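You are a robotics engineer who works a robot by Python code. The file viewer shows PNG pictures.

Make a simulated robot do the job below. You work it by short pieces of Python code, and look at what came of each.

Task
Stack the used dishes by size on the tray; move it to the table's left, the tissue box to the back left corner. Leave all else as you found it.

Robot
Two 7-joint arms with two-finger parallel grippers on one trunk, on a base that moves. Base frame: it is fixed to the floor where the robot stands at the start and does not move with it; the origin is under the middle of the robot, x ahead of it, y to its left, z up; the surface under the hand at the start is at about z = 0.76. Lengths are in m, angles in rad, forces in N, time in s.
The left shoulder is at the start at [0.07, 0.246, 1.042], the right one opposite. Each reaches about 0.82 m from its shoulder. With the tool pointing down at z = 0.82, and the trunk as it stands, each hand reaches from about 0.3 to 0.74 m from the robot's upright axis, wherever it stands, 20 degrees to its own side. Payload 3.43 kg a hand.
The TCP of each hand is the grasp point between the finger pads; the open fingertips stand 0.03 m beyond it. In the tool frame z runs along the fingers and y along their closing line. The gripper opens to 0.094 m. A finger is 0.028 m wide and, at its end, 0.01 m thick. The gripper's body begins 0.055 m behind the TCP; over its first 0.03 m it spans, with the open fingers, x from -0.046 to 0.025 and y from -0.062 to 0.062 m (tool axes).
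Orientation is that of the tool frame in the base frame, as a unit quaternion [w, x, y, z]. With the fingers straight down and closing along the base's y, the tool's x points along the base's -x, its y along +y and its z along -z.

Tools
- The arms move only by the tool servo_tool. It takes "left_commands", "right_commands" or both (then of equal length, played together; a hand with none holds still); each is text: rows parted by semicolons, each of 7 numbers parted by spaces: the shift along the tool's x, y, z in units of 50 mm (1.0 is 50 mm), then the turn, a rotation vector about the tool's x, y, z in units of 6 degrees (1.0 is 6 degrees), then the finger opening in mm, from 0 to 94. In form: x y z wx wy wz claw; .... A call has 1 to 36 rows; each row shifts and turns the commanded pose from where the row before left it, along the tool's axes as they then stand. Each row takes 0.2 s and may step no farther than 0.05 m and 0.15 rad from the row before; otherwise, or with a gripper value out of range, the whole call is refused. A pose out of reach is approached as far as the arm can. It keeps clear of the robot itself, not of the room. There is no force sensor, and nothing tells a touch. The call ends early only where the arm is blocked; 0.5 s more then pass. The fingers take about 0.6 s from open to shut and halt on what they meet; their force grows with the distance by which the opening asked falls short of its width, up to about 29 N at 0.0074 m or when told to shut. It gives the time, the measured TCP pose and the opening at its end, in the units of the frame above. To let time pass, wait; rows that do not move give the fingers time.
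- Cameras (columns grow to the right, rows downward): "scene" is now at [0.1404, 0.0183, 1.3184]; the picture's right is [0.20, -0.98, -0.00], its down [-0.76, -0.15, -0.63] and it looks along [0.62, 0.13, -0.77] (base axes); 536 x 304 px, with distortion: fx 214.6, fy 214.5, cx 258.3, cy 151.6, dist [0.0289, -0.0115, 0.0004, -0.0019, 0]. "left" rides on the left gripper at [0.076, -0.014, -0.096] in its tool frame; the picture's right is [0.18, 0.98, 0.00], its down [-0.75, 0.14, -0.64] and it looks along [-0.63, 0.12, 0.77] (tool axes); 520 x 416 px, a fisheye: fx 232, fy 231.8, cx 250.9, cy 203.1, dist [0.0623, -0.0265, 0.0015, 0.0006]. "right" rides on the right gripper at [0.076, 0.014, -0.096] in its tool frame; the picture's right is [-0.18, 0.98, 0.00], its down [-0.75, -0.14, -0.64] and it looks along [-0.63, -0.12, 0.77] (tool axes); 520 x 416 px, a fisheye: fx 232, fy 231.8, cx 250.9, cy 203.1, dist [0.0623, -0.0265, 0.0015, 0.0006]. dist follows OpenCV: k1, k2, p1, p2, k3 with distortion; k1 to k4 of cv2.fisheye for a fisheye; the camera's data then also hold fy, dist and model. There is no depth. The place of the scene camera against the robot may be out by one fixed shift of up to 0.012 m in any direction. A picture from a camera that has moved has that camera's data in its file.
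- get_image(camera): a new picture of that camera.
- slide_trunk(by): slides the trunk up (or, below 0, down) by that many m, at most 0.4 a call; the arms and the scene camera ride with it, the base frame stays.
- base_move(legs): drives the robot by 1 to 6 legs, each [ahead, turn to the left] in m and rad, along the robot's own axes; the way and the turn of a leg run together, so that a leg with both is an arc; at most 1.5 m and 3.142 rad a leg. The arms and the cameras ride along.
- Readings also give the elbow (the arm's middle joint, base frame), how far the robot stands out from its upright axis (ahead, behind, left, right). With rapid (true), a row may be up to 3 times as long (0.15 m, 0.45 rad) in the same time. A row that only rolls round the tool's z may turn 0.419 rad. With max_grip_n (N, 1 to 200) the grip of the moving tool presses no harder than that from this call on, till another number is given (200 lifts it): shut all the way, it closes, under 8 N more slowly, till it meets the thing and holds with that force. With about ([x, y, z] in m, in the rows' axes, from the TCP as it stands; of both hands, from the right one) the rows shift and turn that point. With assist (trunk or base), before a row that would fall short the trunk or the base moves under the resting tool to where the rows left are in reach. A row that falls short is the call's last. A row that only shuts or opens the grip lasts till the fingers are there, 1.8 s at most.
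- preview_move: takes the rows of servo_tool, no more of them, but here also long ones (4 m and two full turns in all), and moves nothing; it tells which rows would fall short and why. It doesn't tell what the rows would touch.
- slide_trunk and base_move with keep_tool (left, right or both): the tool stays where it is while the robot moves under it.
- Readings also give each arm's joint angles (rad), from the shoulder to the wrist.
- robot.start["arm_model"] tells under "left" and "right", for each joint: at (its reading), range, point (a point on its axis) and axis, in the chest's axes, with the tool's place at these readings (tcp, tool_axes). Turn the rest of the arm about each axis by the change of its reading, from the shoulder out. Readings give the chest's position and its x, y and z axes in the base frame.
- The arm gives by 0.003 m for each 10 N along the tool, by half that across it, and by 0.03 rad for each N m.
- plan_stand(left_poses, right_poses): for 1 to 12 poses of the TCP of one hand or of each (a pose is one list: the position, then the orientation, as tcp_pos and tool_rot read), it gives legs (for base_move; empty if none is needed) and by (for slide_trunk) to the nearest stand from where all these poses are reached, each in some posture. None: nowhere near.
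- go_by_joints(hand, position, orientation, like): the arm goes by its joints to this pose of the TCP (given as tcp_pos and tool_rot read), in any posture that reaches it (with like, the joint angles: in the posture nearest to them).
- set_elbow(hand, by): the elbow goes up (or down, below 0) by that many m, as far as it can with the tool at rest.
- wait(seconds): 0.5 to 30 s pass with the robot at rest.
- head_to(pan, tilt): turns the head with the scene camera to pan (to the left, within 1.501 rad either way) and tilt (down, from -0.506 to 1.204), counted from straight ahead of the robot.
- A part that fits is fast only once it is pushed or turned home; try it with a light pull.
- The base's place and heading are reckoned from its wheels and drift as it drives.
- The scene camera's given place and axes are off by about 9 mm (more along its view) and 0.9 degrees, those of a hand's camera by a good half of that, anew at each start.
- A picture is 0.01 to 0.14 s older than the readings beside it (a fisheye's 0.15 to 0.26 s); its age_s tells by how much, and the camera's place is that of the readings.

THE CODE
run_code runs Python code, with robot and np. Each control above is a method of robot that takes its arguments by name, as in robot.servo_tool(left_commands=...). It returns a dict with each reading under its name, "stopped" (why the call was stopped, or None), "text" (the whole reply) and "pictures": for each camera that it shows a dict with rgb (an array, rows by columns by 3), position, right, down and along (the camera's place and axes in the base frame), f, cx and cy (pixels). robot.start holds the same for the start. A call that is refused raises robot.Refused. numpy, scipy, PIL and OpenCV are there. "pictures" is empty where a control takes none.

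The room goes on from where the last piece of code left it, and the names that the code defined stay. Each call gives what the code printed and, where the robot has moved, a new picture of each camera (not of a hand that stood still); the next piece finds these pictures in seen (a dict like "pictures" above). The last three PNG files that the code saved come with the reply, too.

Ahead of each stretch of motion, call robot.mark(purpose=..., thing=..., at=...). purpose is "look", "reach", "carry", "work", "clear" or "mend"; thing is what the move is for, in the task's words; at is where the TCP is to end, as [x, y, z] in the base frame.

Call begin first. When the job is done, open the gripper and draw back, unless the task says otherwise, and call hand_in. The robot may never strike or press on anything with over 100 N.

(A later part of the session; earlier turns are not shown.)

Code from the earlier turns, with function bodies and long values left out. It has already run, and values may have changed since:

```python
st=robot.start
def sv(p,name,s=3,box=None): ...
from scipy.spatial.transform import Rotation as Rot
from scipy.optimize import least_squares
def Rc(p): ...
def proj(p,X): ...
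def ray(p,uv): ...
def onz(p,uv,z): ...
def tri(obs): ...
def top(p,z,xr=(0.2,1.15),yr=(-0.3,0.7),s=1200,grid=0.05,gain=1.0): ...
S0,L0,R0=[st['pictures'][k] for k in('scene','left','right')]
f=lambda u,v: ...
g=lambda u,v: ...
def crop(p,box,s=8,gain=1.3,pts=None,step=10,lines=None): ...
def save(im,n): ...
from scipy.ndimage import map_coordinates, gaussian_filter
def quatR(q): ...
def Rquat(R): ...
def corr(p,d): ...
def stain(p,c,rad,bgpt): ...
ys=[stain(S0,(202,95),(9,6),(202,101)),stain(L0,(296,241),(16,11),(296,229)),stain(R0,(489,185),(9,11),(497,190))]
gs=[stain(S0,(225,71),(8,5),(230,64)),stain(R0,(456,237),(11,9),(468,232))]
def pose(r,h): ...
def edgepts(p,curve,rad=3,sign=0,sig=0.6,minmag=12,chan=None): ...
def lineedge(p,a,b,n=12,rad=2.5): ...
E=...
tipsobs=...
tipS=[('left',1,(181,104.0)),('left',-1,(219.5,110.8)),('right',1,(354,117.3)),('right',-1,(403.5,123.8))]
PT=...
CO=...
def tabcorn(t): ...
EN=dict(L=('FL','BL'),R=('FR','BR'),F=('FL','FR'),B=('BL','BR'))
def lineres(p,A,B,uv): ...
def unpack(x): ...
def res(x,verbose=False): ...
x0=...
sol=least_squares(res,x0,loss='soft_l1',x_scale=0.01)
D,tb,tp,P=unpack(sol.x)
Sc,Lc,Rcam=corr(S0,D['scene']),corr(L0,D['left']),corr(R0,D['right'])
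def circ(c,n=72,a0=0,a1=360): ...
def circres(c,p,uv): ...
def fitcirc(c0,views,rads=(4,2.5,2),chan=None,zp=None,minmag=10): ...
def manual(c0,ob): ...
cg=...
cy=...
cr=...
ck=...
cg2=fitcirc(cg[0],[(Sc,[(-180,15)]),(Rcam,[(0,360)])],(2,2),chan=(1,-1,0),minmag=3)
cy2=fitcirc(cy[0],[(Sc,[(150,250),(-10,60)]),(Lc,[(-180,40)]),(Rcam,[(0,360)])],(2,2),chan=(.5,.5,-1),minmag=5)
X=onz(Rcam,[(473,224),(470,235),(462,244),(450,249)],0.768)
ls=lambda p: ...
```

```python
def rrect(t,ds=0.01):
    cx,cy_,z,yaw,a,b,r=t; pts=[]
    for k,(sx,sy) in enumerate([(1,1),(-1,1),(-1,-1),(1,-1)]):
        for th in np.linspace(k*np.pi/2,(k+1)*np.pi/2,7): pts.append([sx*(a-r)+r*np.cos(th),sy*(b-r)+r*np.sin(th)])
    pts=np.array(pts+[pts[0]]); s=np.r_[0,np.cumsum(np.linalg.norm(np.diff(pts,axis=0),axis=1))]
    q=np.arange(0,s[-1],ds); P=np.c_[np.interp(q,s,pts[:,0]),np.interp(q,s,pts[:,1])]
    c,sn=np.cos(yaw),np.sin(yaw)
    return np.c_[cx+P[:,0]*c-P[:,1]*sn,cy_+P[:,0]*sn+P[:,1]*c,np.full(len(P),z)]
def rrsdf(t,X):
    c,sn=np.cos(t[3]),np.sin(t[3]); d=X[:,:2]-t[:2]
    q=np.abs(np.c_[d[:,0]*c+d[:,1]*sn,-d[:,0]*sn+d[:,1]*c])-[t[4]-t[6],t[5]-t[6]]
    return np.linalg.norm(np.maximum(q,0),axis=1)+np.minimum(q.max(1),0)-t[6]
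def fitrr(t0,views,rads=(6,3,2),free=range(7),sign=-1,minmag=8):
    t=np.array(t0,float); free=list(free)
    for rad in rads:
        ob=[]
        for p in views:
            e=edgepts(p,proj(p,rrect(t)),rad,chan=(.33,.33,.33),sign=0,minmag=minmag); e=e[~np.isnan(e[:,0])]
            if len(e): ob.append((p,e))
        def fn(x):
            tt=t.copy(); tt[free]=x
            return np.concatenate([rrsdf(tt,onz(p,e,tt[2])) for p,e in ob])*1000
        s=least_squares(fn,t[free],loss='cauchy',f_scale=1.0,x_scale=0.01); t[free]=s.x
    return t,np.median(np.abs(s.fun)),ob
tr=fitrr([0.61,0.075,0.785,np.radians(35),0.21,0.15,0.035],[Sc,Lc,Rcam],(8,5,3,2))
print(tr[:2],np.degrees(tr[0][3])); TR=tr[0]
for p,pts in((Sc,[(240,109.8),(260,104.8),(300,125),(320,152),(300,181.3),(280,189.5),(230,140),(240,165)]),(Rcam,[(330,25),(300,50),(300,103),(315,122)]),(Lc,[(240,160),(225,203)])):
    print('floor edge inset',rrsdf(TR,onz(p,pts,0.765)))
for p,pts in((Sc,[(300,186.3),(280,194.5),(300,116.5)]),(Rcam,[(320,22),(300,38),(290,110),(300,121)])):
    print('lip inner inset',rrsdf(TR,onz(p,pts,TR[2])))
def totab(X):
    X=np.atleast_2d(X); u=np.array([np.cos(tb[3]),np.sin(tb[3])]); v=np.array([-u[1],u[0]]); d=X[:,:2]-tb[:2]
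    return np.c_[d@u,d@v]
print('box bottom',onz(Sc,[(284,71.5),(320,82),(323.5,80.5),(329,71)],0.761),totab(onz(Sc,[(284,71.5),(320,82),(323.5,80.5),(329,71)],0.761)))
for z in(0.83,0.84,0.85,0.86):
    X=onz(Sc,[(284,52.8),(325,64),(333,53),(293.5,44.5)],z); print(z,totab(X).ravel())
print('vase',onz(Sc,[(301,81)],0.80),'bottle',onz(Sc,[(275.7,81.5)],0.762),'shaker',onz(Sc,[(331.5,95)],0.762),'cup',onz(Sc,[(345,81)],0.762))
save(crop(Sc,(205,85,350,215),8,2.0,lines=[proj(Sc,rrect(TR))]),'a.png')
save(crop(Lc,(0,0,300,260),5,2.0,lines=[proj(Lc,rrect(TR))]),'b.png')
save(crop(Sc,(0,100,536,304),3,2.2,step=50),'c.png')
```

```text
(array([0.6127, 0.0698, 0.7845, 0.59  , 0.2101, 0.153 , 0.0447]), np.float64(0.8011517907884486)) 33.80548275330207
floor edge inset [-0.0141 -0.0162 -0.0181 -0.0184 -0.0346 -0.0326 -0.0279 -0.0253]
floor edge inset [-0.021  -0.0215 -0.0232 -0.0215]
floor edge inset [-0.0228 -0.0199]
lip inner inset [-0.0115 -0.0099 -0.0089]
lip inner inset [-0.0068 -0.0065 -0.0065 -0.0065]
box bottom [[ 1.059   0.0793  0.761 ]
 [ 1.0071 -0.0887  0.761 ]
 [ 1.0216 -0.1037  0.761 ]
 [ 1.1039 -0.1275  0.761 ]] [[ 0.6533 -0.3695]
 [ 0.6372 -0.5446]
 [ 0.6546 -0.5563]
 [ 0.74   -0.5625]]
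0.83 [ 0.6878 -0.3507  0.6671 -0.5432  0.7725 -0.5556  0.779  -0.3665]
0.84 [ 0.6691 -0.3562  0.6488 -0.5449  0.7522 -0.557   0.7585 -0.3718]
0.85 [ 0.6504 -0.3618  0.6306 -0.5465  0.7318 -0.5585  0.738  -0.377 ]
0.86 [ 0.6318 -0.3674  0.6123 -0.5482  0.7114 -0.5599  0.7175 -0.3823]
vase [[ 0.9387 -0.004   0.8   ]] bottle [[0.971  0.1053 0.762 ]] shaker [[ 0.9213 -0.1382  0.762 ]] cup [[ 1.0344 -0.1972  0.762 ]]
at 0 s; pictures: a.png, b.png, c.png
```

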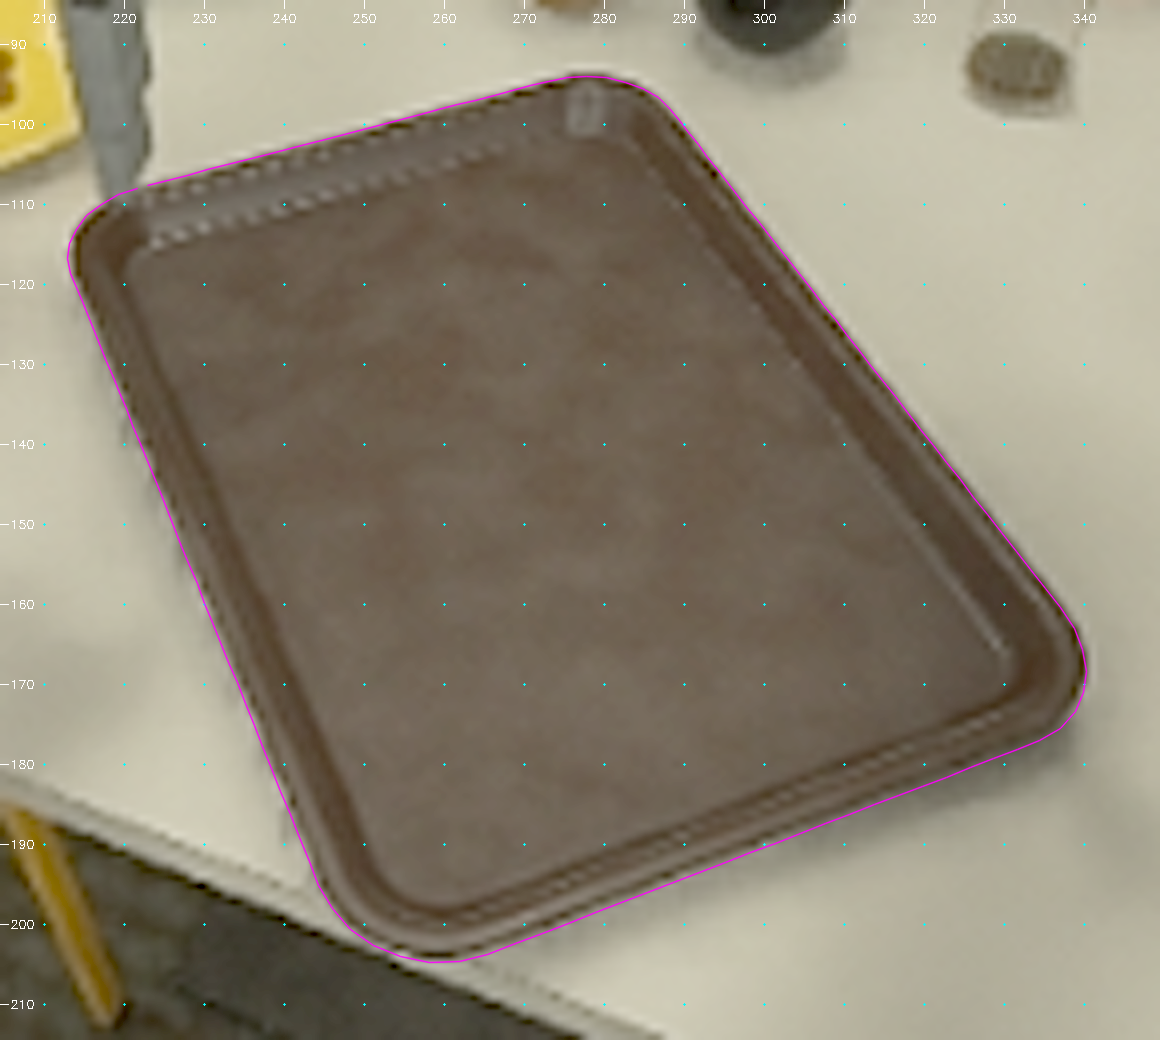

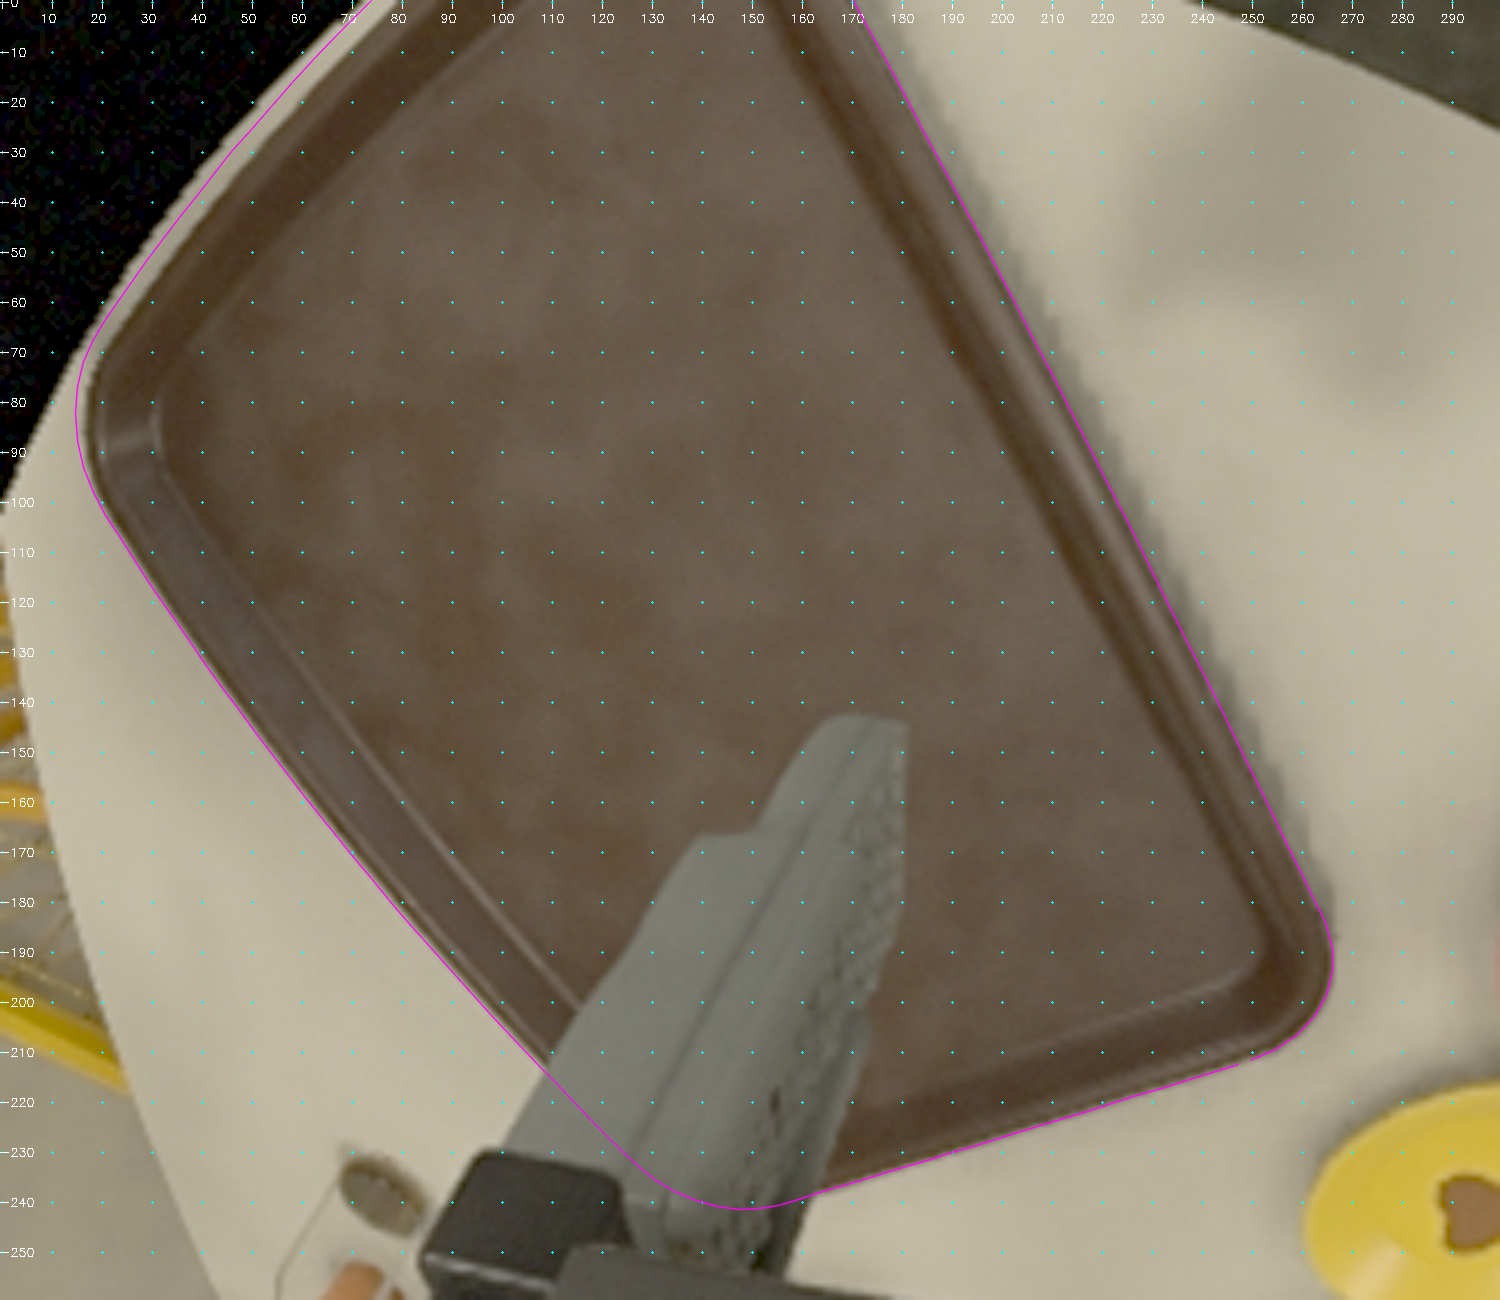

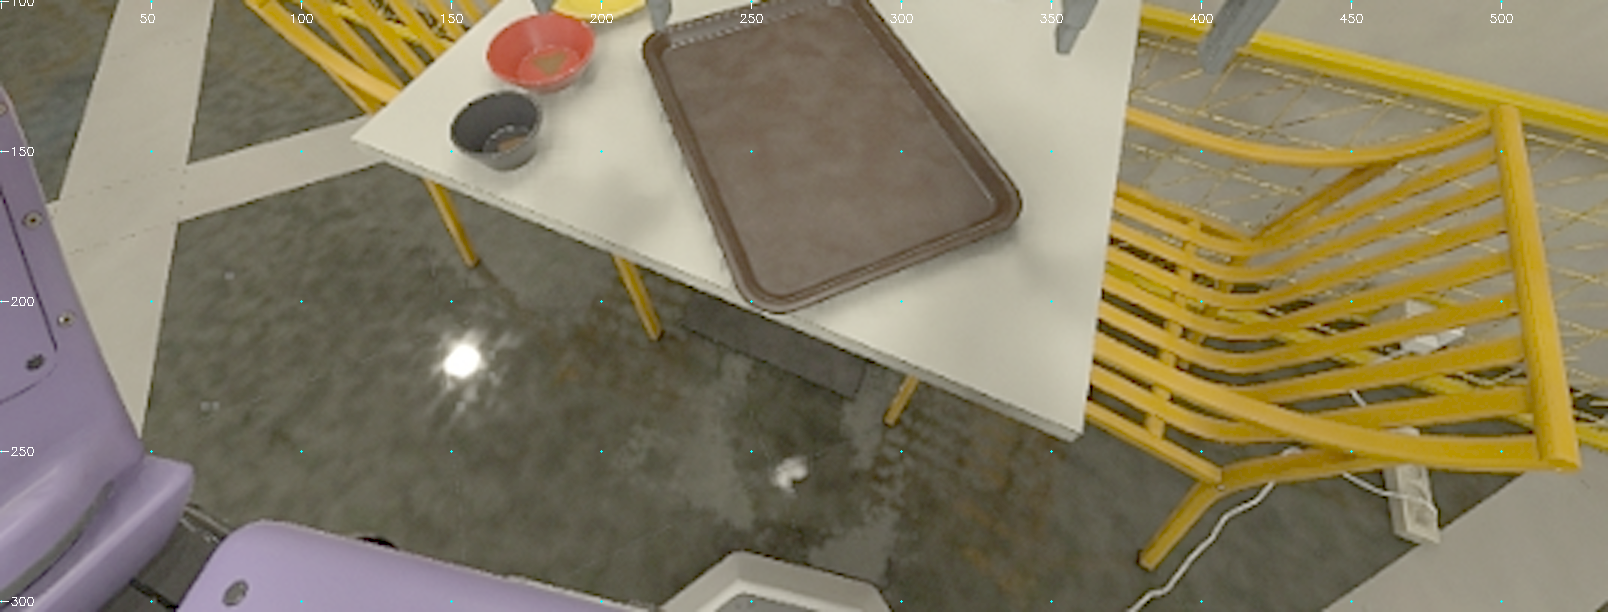

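```python
h=lambda u,v:((u+.5)/3-.5,(v+.5)/3-.5+100)
for n,uv in dict(legL1=(475,265),legL2=(657,338),plateA=(682,327),plateB=(852,397),legR1=(890,424),legR2=(1147,568)).items():
    X=onz(Sc,h(*uv),0.0); print(n,X,totab(X))
for z in(0.15,0.25,0.35,0.45):
    print(z,onz(Sc,[h(735,551),h(872,581),h(665,608)],z).ravel())
print('robot in table frame',totab([0,0,0]))
print('vase,bottle,shaker,cup',totab([[0.9387,-0.004],[0.971,0.1053],[0.9213,-0.1382],[1.0344,-0.1972]]))
print('dishes',totab([c[0][:2] for c in(cg,cy,cr,ck)]),'tray',totab(TR[:2]))
print('chair back L',tri([(Sc,(154.5,50.5)),(Lc,g(1228,822))]), 'chair R',tri([(Sc,h(1572,465)),(Rcam,g(65,232))]),tri([(Sc,h(1505,103)),(Rcam,g(238,722))]))
dn=[0,0,1,0]
for P in([[1.06,-0.02,0.85]+dn],[[1.17,0.33,0.85]+dn],[[0.95,0.3,0.82]+dn]):
    for kw in('left_poses','right_poses'):
        r=robot.plan_stand(**{kw:P}); print(kw,P,r['text'])
```

```text
legL1 [[0.7005 0.8355 0.    ]] [[0.1461 0.2962]]
legL2 [[0.6149 0.3726 0.    ]] [[ 0.1581 -0.1745]]
plateA [[0.649  0.3275 0.    ]] [[ 0.2008 -0.2115]]
plateB [[ 0.575  -0.0514  0.    ]] [[ 0.2068 -0.5975]]
legR1 [[ 0.5385 -0.1311  0.    ]] [[ 0.1876 -0.6831]]
legR2 [[ 0.3922 -0.587   0.    ]] [[ 0.1388 -1.1593]]
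0.15 [ 0.2565  0.1043  0.15    0.2604 -0.1089  0.15    0.1664  0.1887  0.15  ]
0.25 [ 0.246   0.0965  0.25    0.2496 -0.0986  0.25    0.1636  0.1737  0.25  ]
0.35 [ 0.2355  0.0886  0.35    0.2388 -0.0883  0.35    0.1608  0.1587  0.35  ]
0.45 [ 0.2251  0.0808  0.45    0.228  -0.078   0.45    0.158   0.1437  0.45  ]
robot in table frame [[-0.3664 -0.6662]]
vase,bottle,shaker,cup [[ 0.5528 -0.4759]
 [ 0.5618 -0.3623]
 [ 0.5636 -0.6108]
 [ 0.6864 -0.6451]]
dishes [[ 0.5303 -0.1037]
 [ 0.3343 -0.1186]
 [ 0.1794 -0.1386]
 [ 0.0566 -0.1766]] tray [[ 0.2186 -0.4711]]
chair back L (array([0.5371, 0.323 , 1.0606]), [array([ 5.3, 14.4]), array([15.5, 62.1])]) chair R (array([ 0.3791, -0.5714,  0.7713]), [array([-2.3,  0.3]), array([-1.7,  1.2])]) (array([ 0.7797, -0.683 ,  0.7823]), [array([-2. ,  1.4]), array([-1.1,  2. ])])
left_poses [[1.06, -0.02, 0.85, 0, 0, 1, 0]] legs: [[0.0, 0.244], [0.3092, 0.0], [0.0, -1.292]]
by: 0.0
right_poses [[1.06, -0.02, 0.85, 0, 0, 1, 0]] legs: [[0.0, 0.464], [0.3354, 0.0], [0.0, 0.059]]
by: 0.0
left_poses [[1.17, 0.33, 0.85, 0, 0, 1, 0]] legs: None
by: None
right_poses [[1.17, 0.33, 0.85, 0, 0, 1, 0]] legs: [[0.0, 1.012], [0.7075, 0.0], [0.0, 0.035]]
by: 0.0
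left_poses [[0.95, 0.3, 0.82, 0, 0, 1, 0]] legs: [[0.0, 0.244], [0.3092, 0.0], [0.0, -0.768]]
by: 0.0
right_poses [[0.95, 0.3, 0.82, 0, 0, 1, 0]] legs: [[0.0, 0.785], [0.4243, 0.0], [0.0, -0.262]]
by: 0.0
at 0 s; pictures: scene
```

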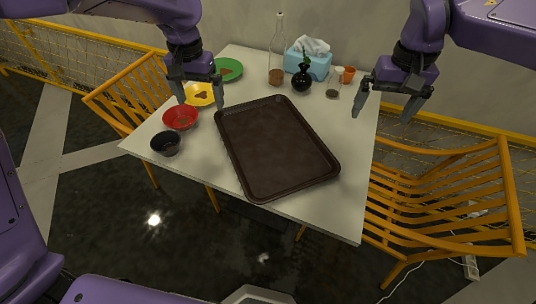

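```python
AM=st['arm_model']
def fk(h,q):
    m=AM[h]; R=np.eye(3); t=np.zeros(3); pts=[]; axs=[]
    for i in range(7):
        a=np.array(m['axis'][i]); a/=np.linalg.norm(a); p=np.array(m['point'][i])
        pts.append(R@p+t); axs.append(R@a)
        Ri=Rot.from_rotvec(a*(q[i]-m['at'][i])).as_matrix()
        t=R@(p-Ri@p)+t; R=R@Ri
    return R@np.array(m['tcp'])+t,R@np.array(m['tool_axes']).T,np.array(pts),np.array(axs)
def ik(h,p,R,q0,it=60):
    q=np.array(q0,float); lo,hi=np.array(AM[h]['range']).T
    for k in range(it):
        P,Q,pts,axs=fk(h,q); e=np.r_[p-P,0.3*Rot.from_matrix(R@Q.T).as_rotvec()]
        if np.linalg.norm(e)<3e-4: break
        J=np.r_[np.cross(axs,P-pts).T,0.3*axs.T]
        w=np.ones(7)
        for _ in range(2):
            Jw=J*w; dq=w*(Jw.T@np.linalg.solve(Jw@Jw.T+2e-4*np.eye(6),e))
            w[((q+dq<lo+.03)&(dq<0))|((q+dq>hi-.03)&(dq>0))]=0.01
        dq*=min(1,0.3/np.abs(dq).max()); q=np.clip(q+dq,lo+.03,hi-.03)
    return q,np.linalg.norm(e)
def Rz(a): return Rot.from_euler('z',a).as_matrix()
def ori(az,al,s=1):
    az,al=np.radians([az,al]); z=np.array([np.cos(al)*np.cos(az),np.cos(al)*np.sin(az),-np.sin(al)])
    y=s*np.array([-np.sin(al)*np.cos(az),-np.sin(al)*np.sin(az),-np.cos(al)]); return np.c_[np.cross(y,z),y,z]
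def mkrows(p0,R0,seq):
    rows=[]; p,R=np.array(p0),R0
    for P,Q,c in seq:
        d=R.T@(np.array(P)-p)/0.05; w=Rot.from_matrix(R.T@Q).as_rotvec()/np.radians(6)
        rows.append(' '.join('%.4f'%x for x in np.r_[d,w])+' %.1f'%c); p,R=np.array(P),Q
    return '; '.join(rows)
def tab2base(u,v,z=0): return np.r_[tb[:2],0]+Rz(tb[3])@[u,v,z]
for h_ in('left','right'):
    P,Q,pts,axs=fk(h_,AM[h_]['at']); print(np.linalg.norm(pts[3]-pts[1]),np.linalg.norm(pts[5]-pts[3]),np.linalg.norm(P-pts[5]),np.degrees(np.arccos([axs[i]@axs[i+1] for i in range(6)])))
def rimpose(c,r,z,az,al,s=1,back=0.015):
    R=ori(az,al,s); a=np.radians(az); return np.array([c[0]-r*np.cos(a),c[1]-r*np.sin(a),z])-R[:,2]*back,R
def preview_at(stand,hand,poses,dz=0):
    Rs=Rz(np.radians(stand[2])); o=np.array([stand[0],stand[1],dz])
    seq=[(Rs.T@(p-o),Rs.T@R,40) for p,R in poses]
    r=robot.preview_move(**{hand+'_commands':mkrows(*pose(st,hand),seq)}); return r['text']
up=lambda a,h=0.1:(a[0]+[0,0,h],a[1])
tc=(0.2186,-0.471)
stand=(-0.28,-0.36,0)
Gp=rimpose((0.53,-0.104),0.1,0.78,-45,36); Gd=rimpose(tc,0.1,0.785,-45,38)
Yp=rimpose((0.334,-0.119),0.078,0.78,-45,36); Yd=rimpose(tc,0.078,0.79,-45,38)
Rp=rimpose((0.179,-0.139),0.061,0.798,-45,52,back=0.008); Rd=rimpose(tc,0.061,0.81,-45,52,back=0.008)
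Kp=rimpose((0.057,-0.177),0.044,0.81,-90,68,back=0.008); Kd=rimpose(tc,0.044,0.83,-45,68,back=0.008)
print(preview_at(stand,'left',[up(Gp),Gp,up(Gp),up(Gd),Gd,up(Gd),up(Yp),Yp,up(Yp),up(Yd),Yd]))
print(preview_at(stand,'left',[up(Rp),Rp,up(Rp),up(Rd),Rd,up(Rd),up(Kp),Kp,up(Kp),up(Kd),Kd]))
TL0=rimpose(tc,0.145,0.785,-44.3,70); TR0=rimpose(tc,0.145,0.785,135.7,70,-1)
TL1=rimpose((0.25,-0.175),0.145,0.785,-90,70); TR1=rimpose((0.25,-0.175),0.145,0.785,90,70,-1)
print(preview_at(stand,'left',[up(TL0),TL0,TL1,up(TL1)]))
print(preview_at(stand,'right',[up(TR0),TR0,TR1,up(TR1)]))
```

```text
0.291078992715036 0.3357451712236529 0.19000005263157166 [90.     89.9987 90.0025 89.9992 59.9904 59.9853]
0.291023710374258 0.33589846680209784 0.19000023684195766 [90.     90.0023 90.     89.9979 59.9907 59.9892]
every row is in reach
every row is in reach
every row is in reach
right hand would fall short: row 1, 2, 3 (row 1: joint 7 at its end (1 is at the shoulder); short by 0.128 m and 0.873 rad; another posture of the arm reaches the last pose; with assist the robot looks for a place from which the rows are in reach)
at 0 s; pictures: scene
```

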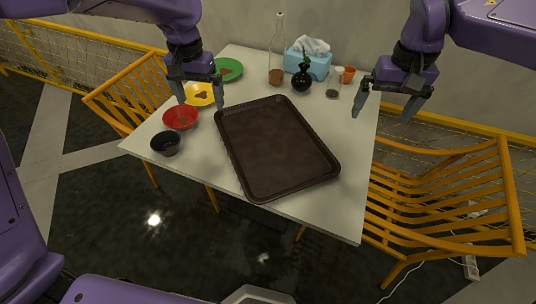

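```python
save(top(Lc,0.0,xr=(-0.5,2.0),yr=(-0.5,2.5),s=450,grid=0.25,gain=2.0),'a.png')
save(top(Sc,0.0,xr=(-0.5,2.0),yr=(-0.5,2.5),s=450,grid=0.25,gain=2.0),'b.png')
save(crop(Lc,(380,0,520,340),4,2.2,step=20),'c.png')
print(tab2base(-0.275,-0.35))
```

```text
[0.1549 0.2904 0.    ]
at 0 s; pictures: a.png, b.png, c.png
```

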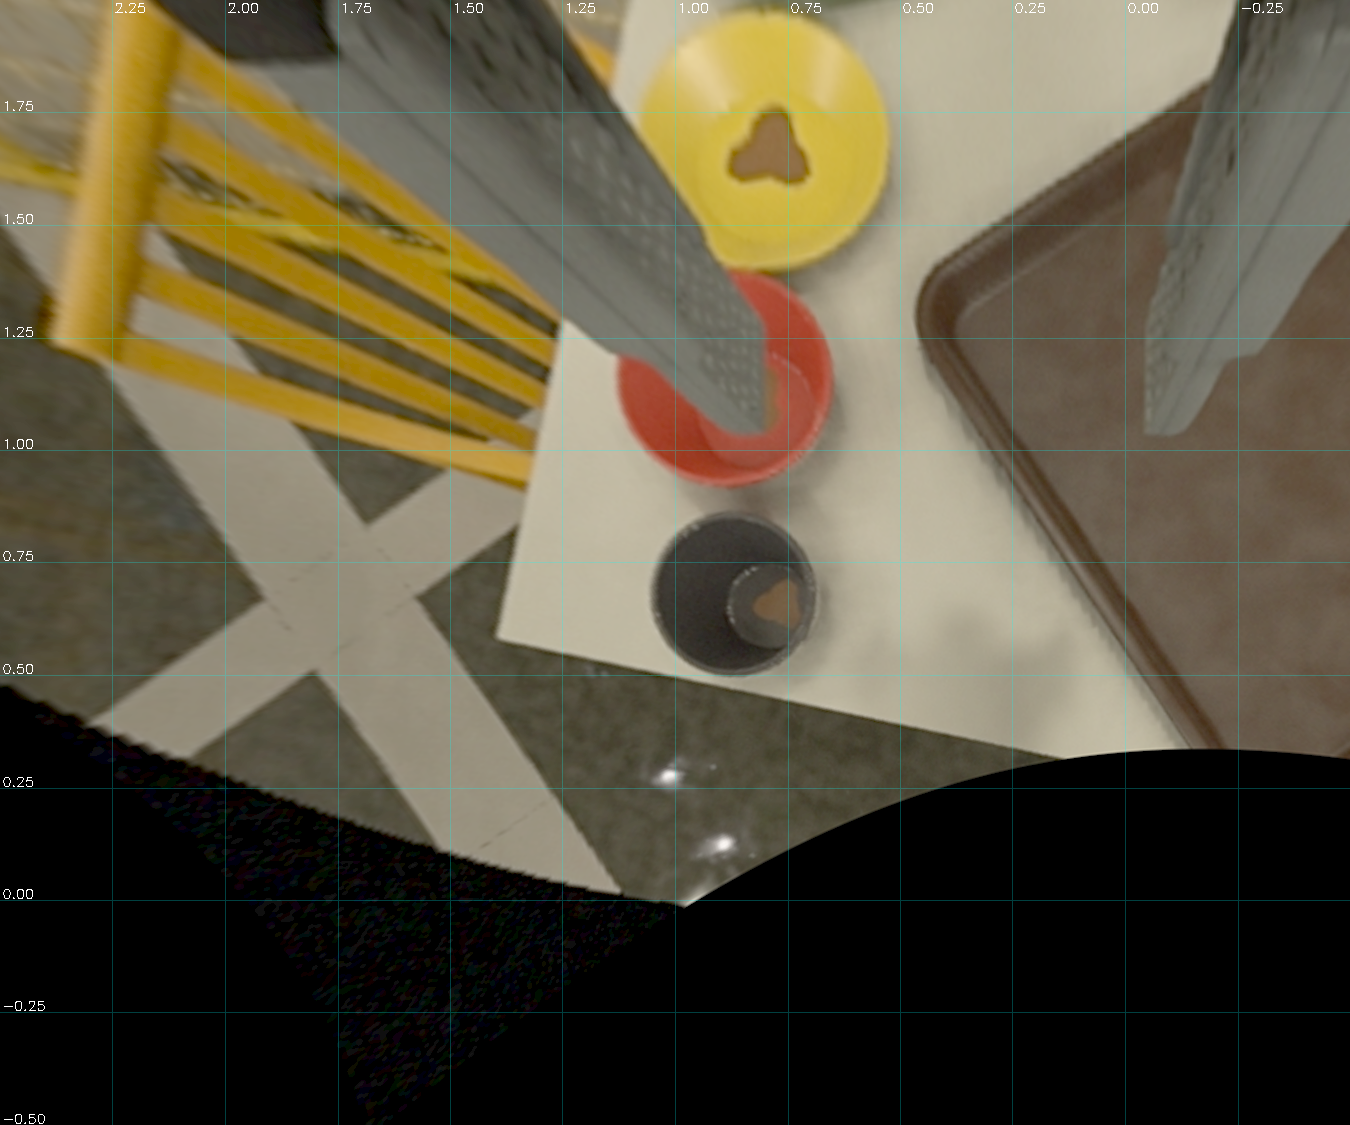

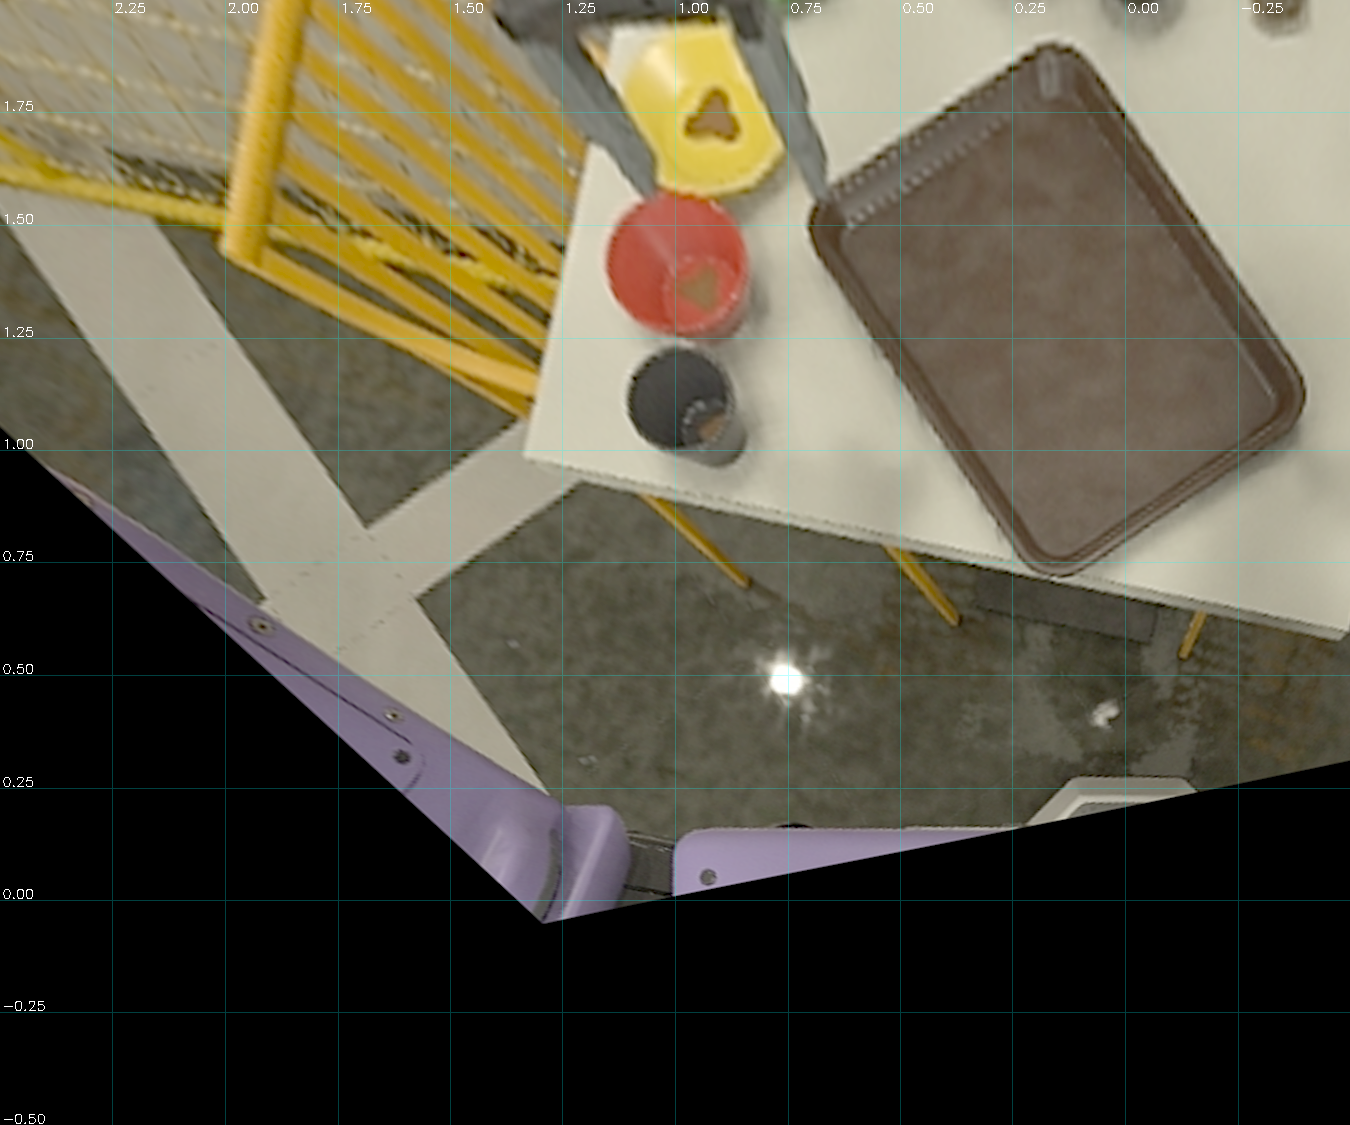

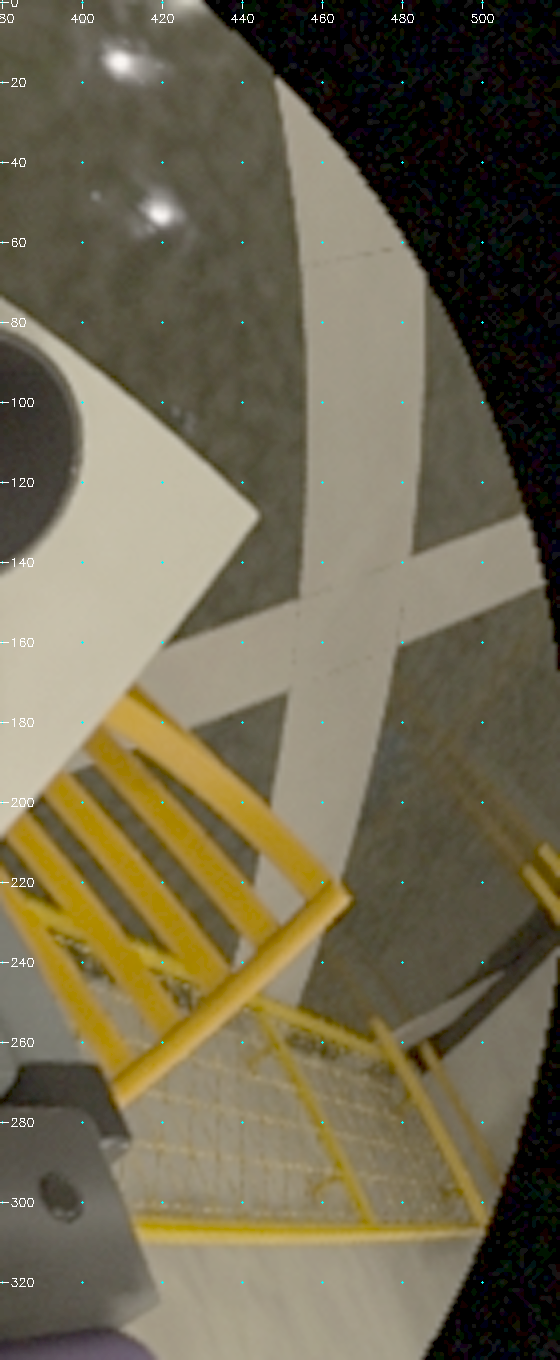

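```python
tgt=tab2base(-0.275,-0.35); x,y,hd=st['robot x, y, heading']
a=np.arctan2(tgt[1]-y,tgt[0]-x); d=np.hypot(tgt[1]-y,tgt[0]-x)
robot.mark(purpose='reach',thing='green plate (used dish)',at=[float(v) for v in tab2base(0.256,-0.105,0.988)])
r=robot.base_move(legs=[[0,float(a-hd)],[float(d),0],[0,float(tb[3]-a)]]); print(r['text']); cur=r
```

```text
clock: 8.3
left_tcp_pos: [0.7266, 0.4195, 0.9864]
left_tool_rot: [0.0, 0.105, 0.994, 0.0]
left_opening: 0.0941
left_joint angles: [2.717, 0.031, 0.023, 1.587, 0.333, -1.335, 0.4]
left_elbow: [0.4206, 0.4907, 1.2943]
right_tcp_pos: [0.6501, -0.0047, 1.0068]
right_tool_rot: [0.001, 0.107, 0.994, -0.001]
right_opening: 0.094
right_joint angles: [2.335, 0.541, 0.925, 1.471, 1.669, 1.784, -3.009]
right_elbow: [0.3411, -0.1336, 1.2082]
trunk travel left (down, up): [-0.622, 0.218]
robot x, y, heading: [0.1547, 0.2884, -0.214]
stands out: [0.595, 0.272, 0.311, 0.455]
chest position: [0.1552, 0.288, 1.042]
chest axes: [[0.9777, -0.2102, -0.0003], [0.2102, 0.9777, -0.0004], [0.0003, 0.0003, 1.0]]
head pan, tilt: [0.201, 0.885]
at 8 s; pictures: scene, right, left
```

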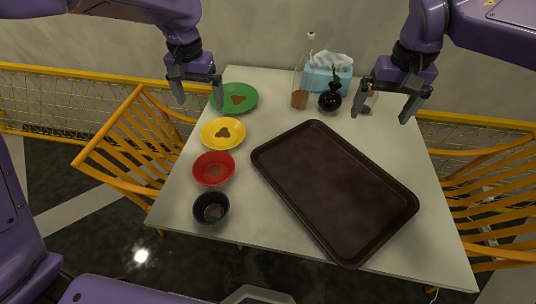

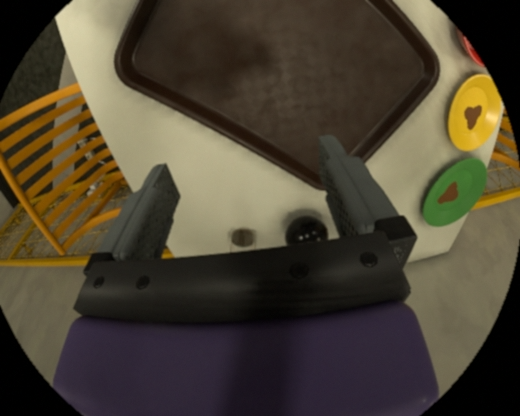

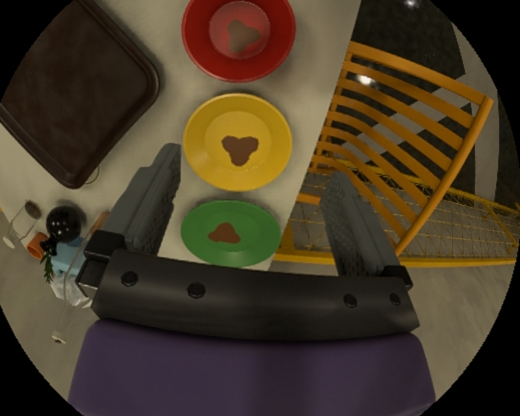

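```python
S1,L1,R1=[seen[k] for k in('scene','left','right')]; st1=cur
save(crop(L1,(0,130,130,350),7,1.7),'a.png')
save(crop(S1,(275,20,395,130),12,1.3),'b.png')
save(crop(L1,(165,0,310,280),6,1.2),'c.png')
```

```text
at 8 s; pictures: a.png, b.png, c.png
```

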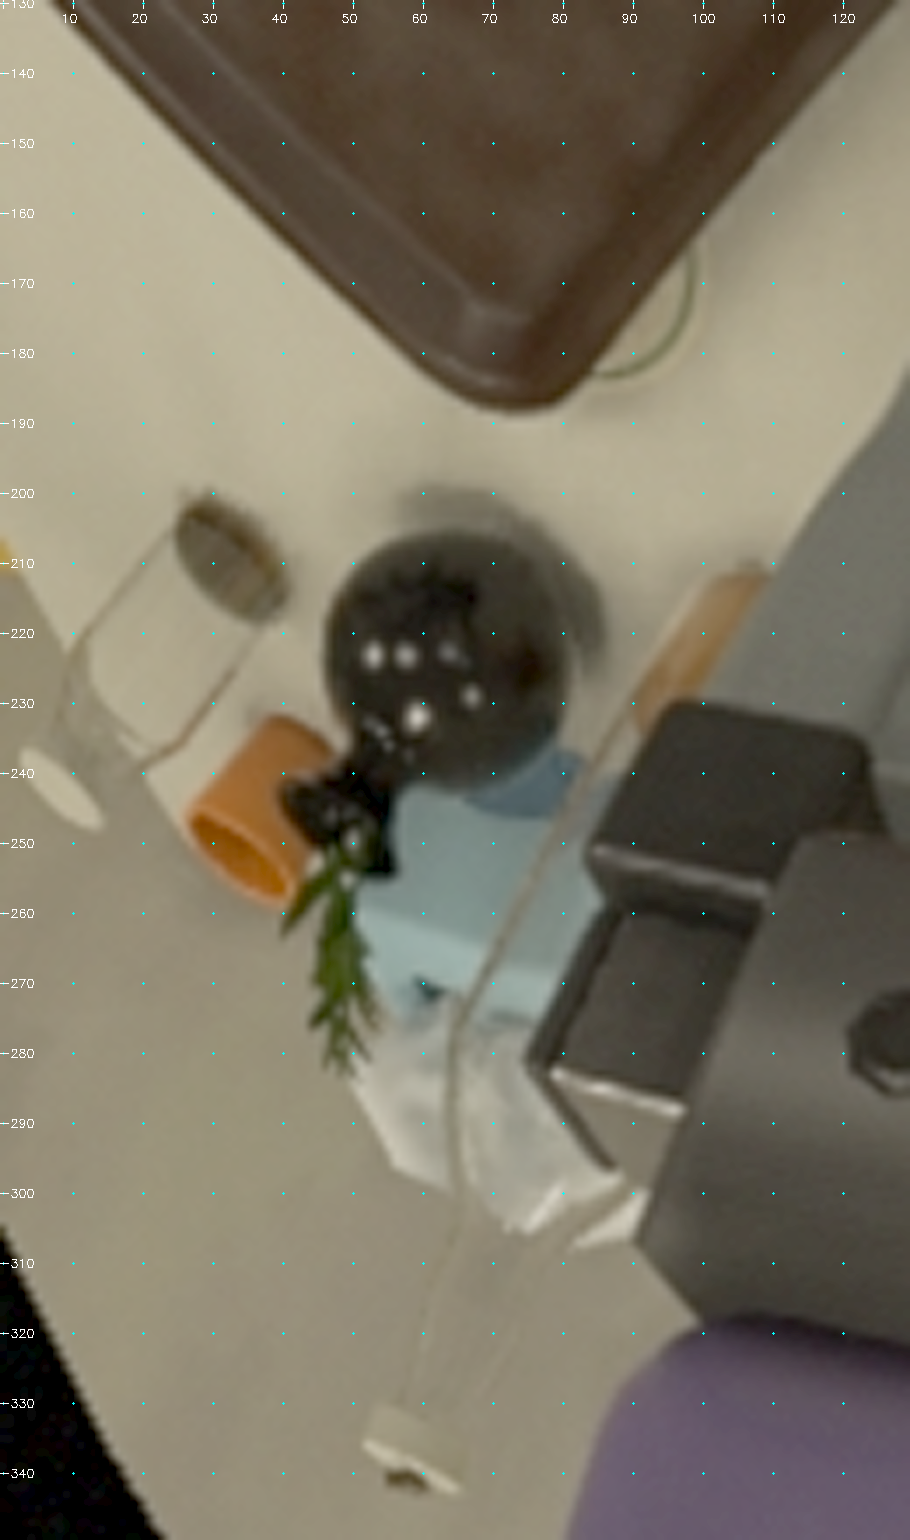

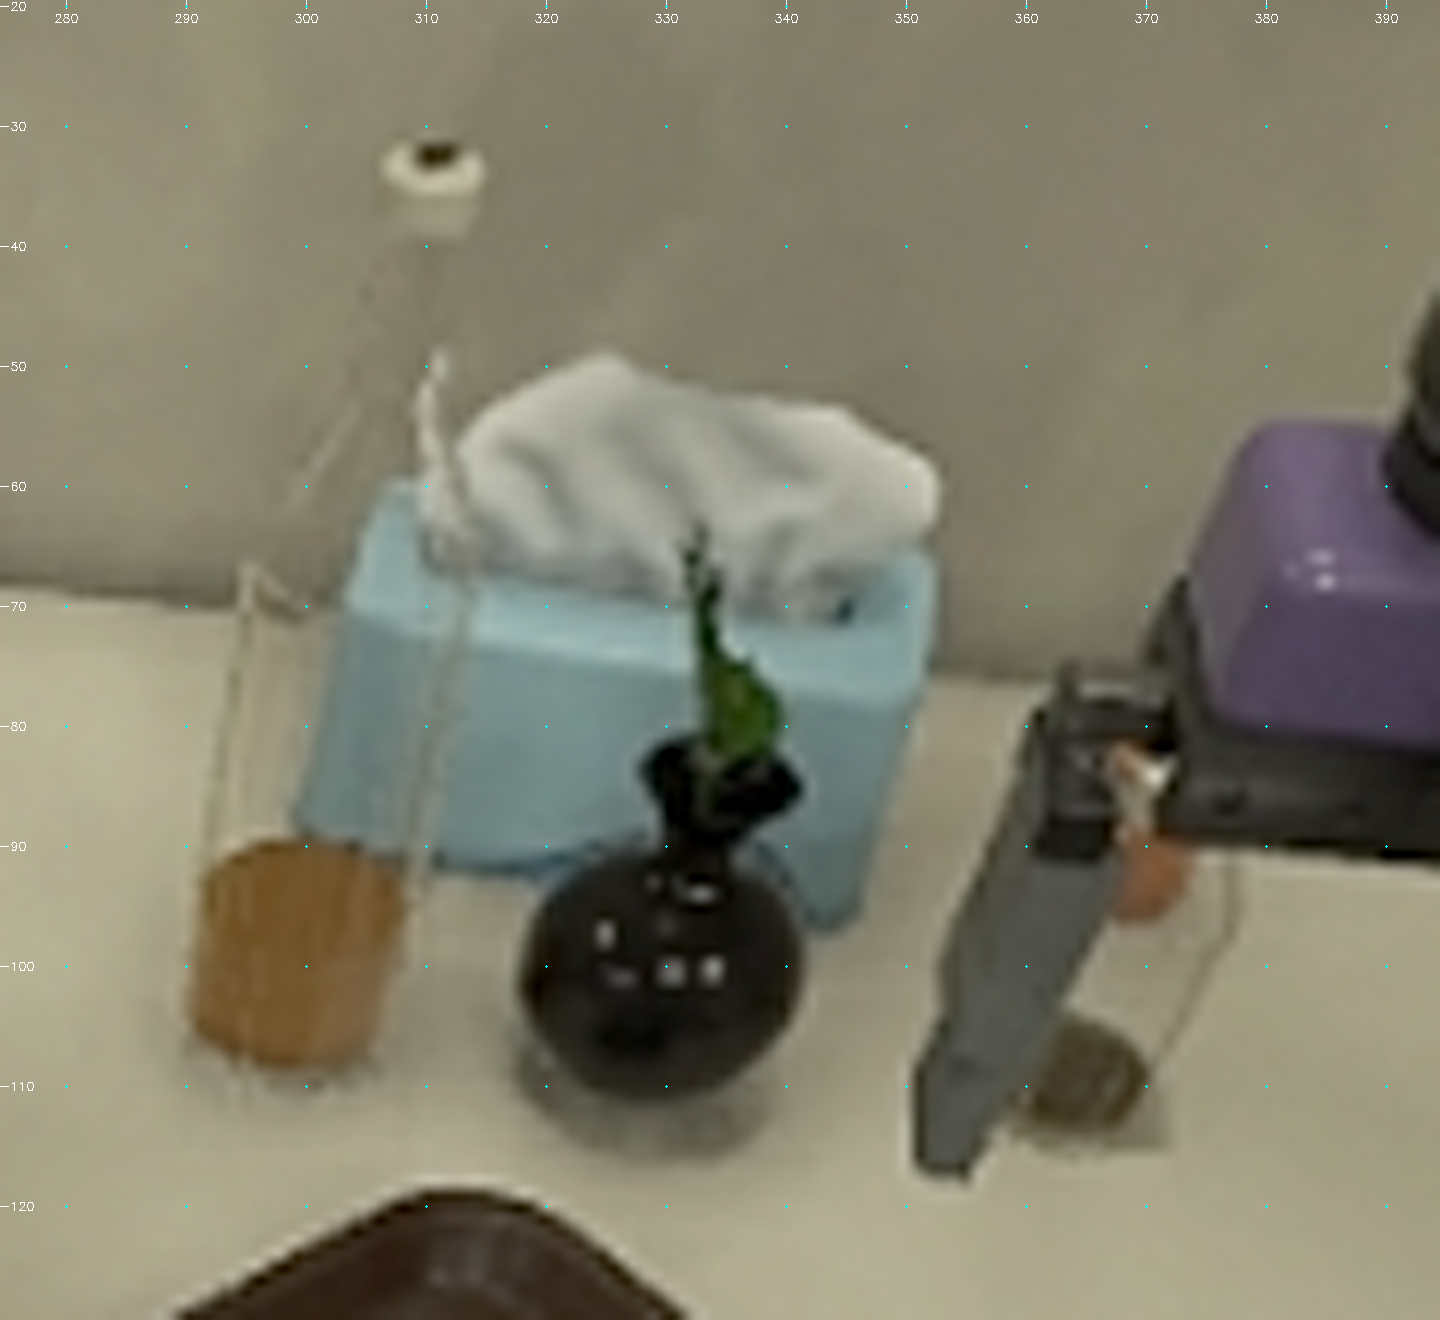

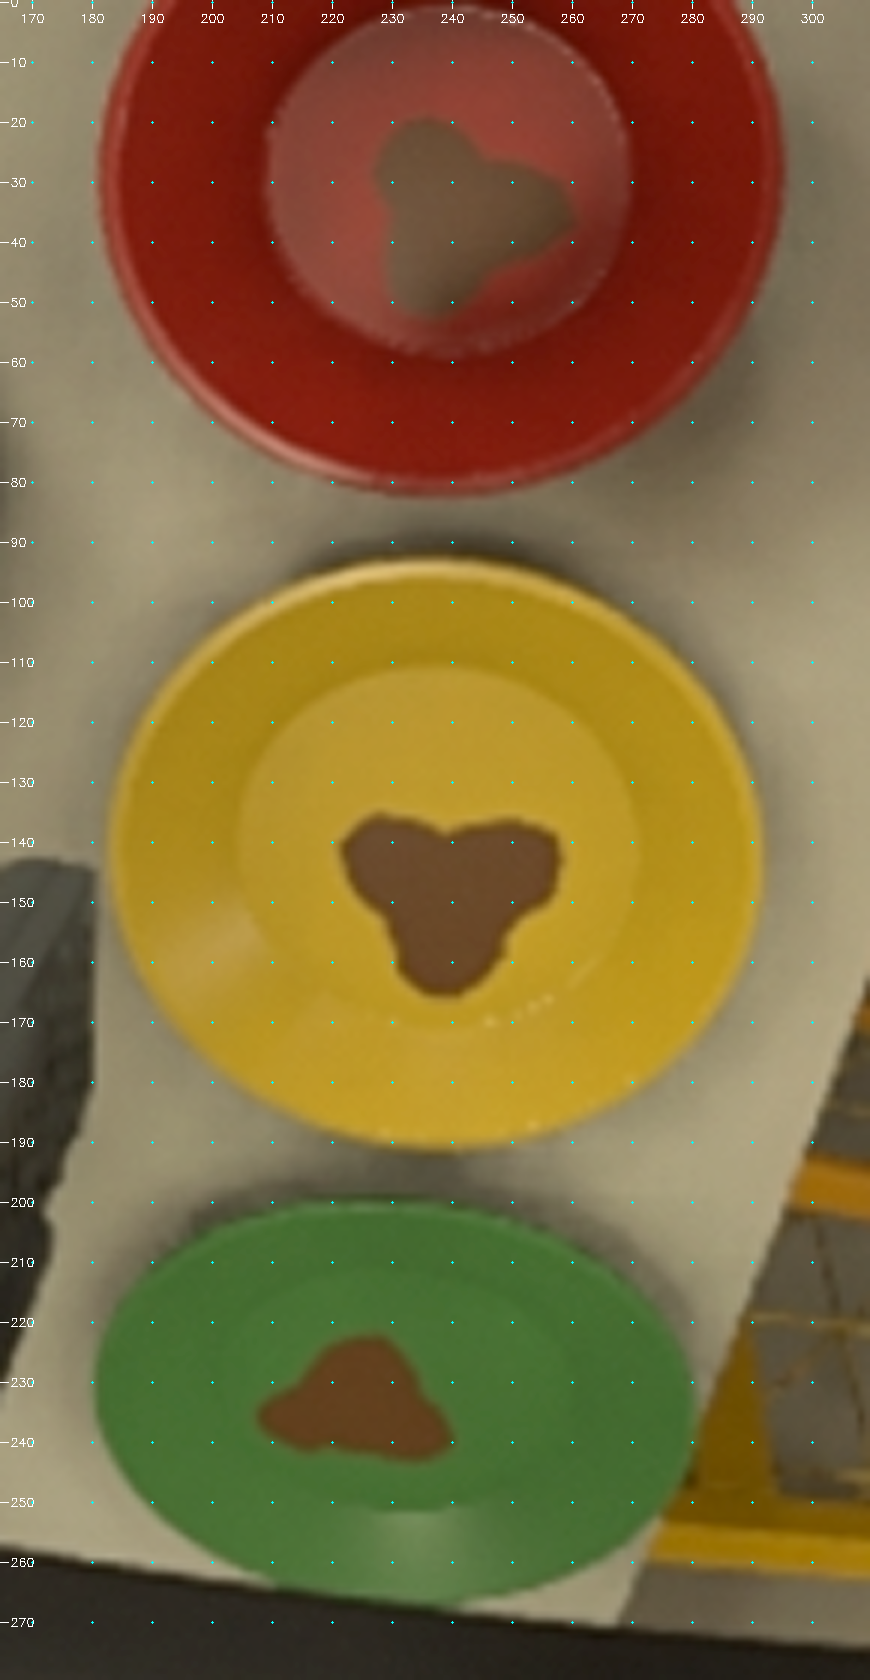

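```python
def shift(p,o):
    q=dict(p); R=Rz(o[2]); q['position']=R@p['position']+[o[0],o[1],0]
    for k in('right','down','along'): q[k]=R@p[k]
    return q
PIC={'S0':('scene',S0,0),'L0':('left',L0,0),'R0':('right',R0,0),'S1':('scene',S1,1),'L1':('left',L1,1),'R1':('right',R1,1)}
PAR=dict(scene=D['scene'].copy(),left=D['left'].copy(),right=D['right'].copy(),o0=np.zeros(3),tb=tb.copy(),tp=tp.copy(),
  g=np.array([.9931,.3638,.779,.098]),y=np.array([.797,.3903,.781,.077]),r=np.array([.6431,.4033,.797,.061]),k=np.array([.5152,.3915,.809,.044]),tr=TR.copy(),
  ys=P[0].copy(),gs=P[1].copy(),bt=P[2].copy(),sh=P[3].copy(),rs=np.array([.65,.405,.767]))
def cam(n,Q=None):
    Q=PAR if Q is None else Q; c,p,s=PIC[n]; p=corr(p,Q[c])
    return shift(p,Q['o%d'%s]) if 'o%d'%s in Q else p
for n,fn in(('S1','a.png'),('L1','b.png'),('R1','c.png')):
    p=cam(n); C=tabcorn(PAR['tb']); l=[proj(p,circ(PAR[k])) for k in'gyrk']+[proj(p,rrect(PAR['tr']))]+[proj(p,np.linspace(C[a],C[b],30)) for a,b in EN.values()]
    save(crop(p,(0,0,p['rgb'].shape[1],304),3,1.3,lines=l,step=50),fn)
```

```text
Traceback (most recent call last):
  File "code13", line 9, in <module>
    ys=P[0].copy(),gs=P[1].copy(),bt=P[2].copy(),sh=P[3].copy(),rs=np.array([.65,.405,.767]))
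                                                    ~^^^
IndexError: index 3 is out of bounds for axis 0 with size 3
at 8 s; pictures: none, as the robot has not moved
```

```python
P_=unpack(sol.x)[3]
PAR=dict(scene=D['scene'].copy(),left=D['left'].copy(),right=D['right'].copy(),o0=np.zeros(3),tb=tb.copy(),tp=tp.copy(),
  g=np.array([.9931,.3638,.779,.098]),y=np.array([.797,.3903,.781,.077]),r=np.array([.6431,.4033,.797,.061]),k=np.array([.5152,.3915,.809,.044]),tr=TR.copy(),
  ys=P_[0].copy(),gs=P_[1].copy(),bt=P_[2].copy(),sh=P_[3].copy(),rs=np.array([.65,.405,.767]))
def cam(n,Q=None):
    Q=PAR if Q is None else Q; c,p,s=PIC[n]; p=corr(p,Q[c])
    return shift(p,Q['o%d'%s]) if 'o%d'%s in Q else p
def overlay(n,fn,box=None,s=3,keys='gyrk',gain=1.3):
    p=cam(n); C=tabcorn(PAR['tb']); l=[proj(p,circ(PAR[k])) for k in keys]+[proj(p,rrect(PAR['tr']))]+[proj(p,np.linspace(C[a],C[b],30)) for a,b in EN.values()]
    save(crop(p,box or (0,0,p['rgb'].shape[1],304),s,gain,lines=l,step=50 if s<5 else 10),fn)
for n,fn in(('S1','a.png'),('L1','b.png'),('R1','c.png')): overlay(n,fn)
```

```text
at 8 s; pictures: a.png, b.png, c.png
```

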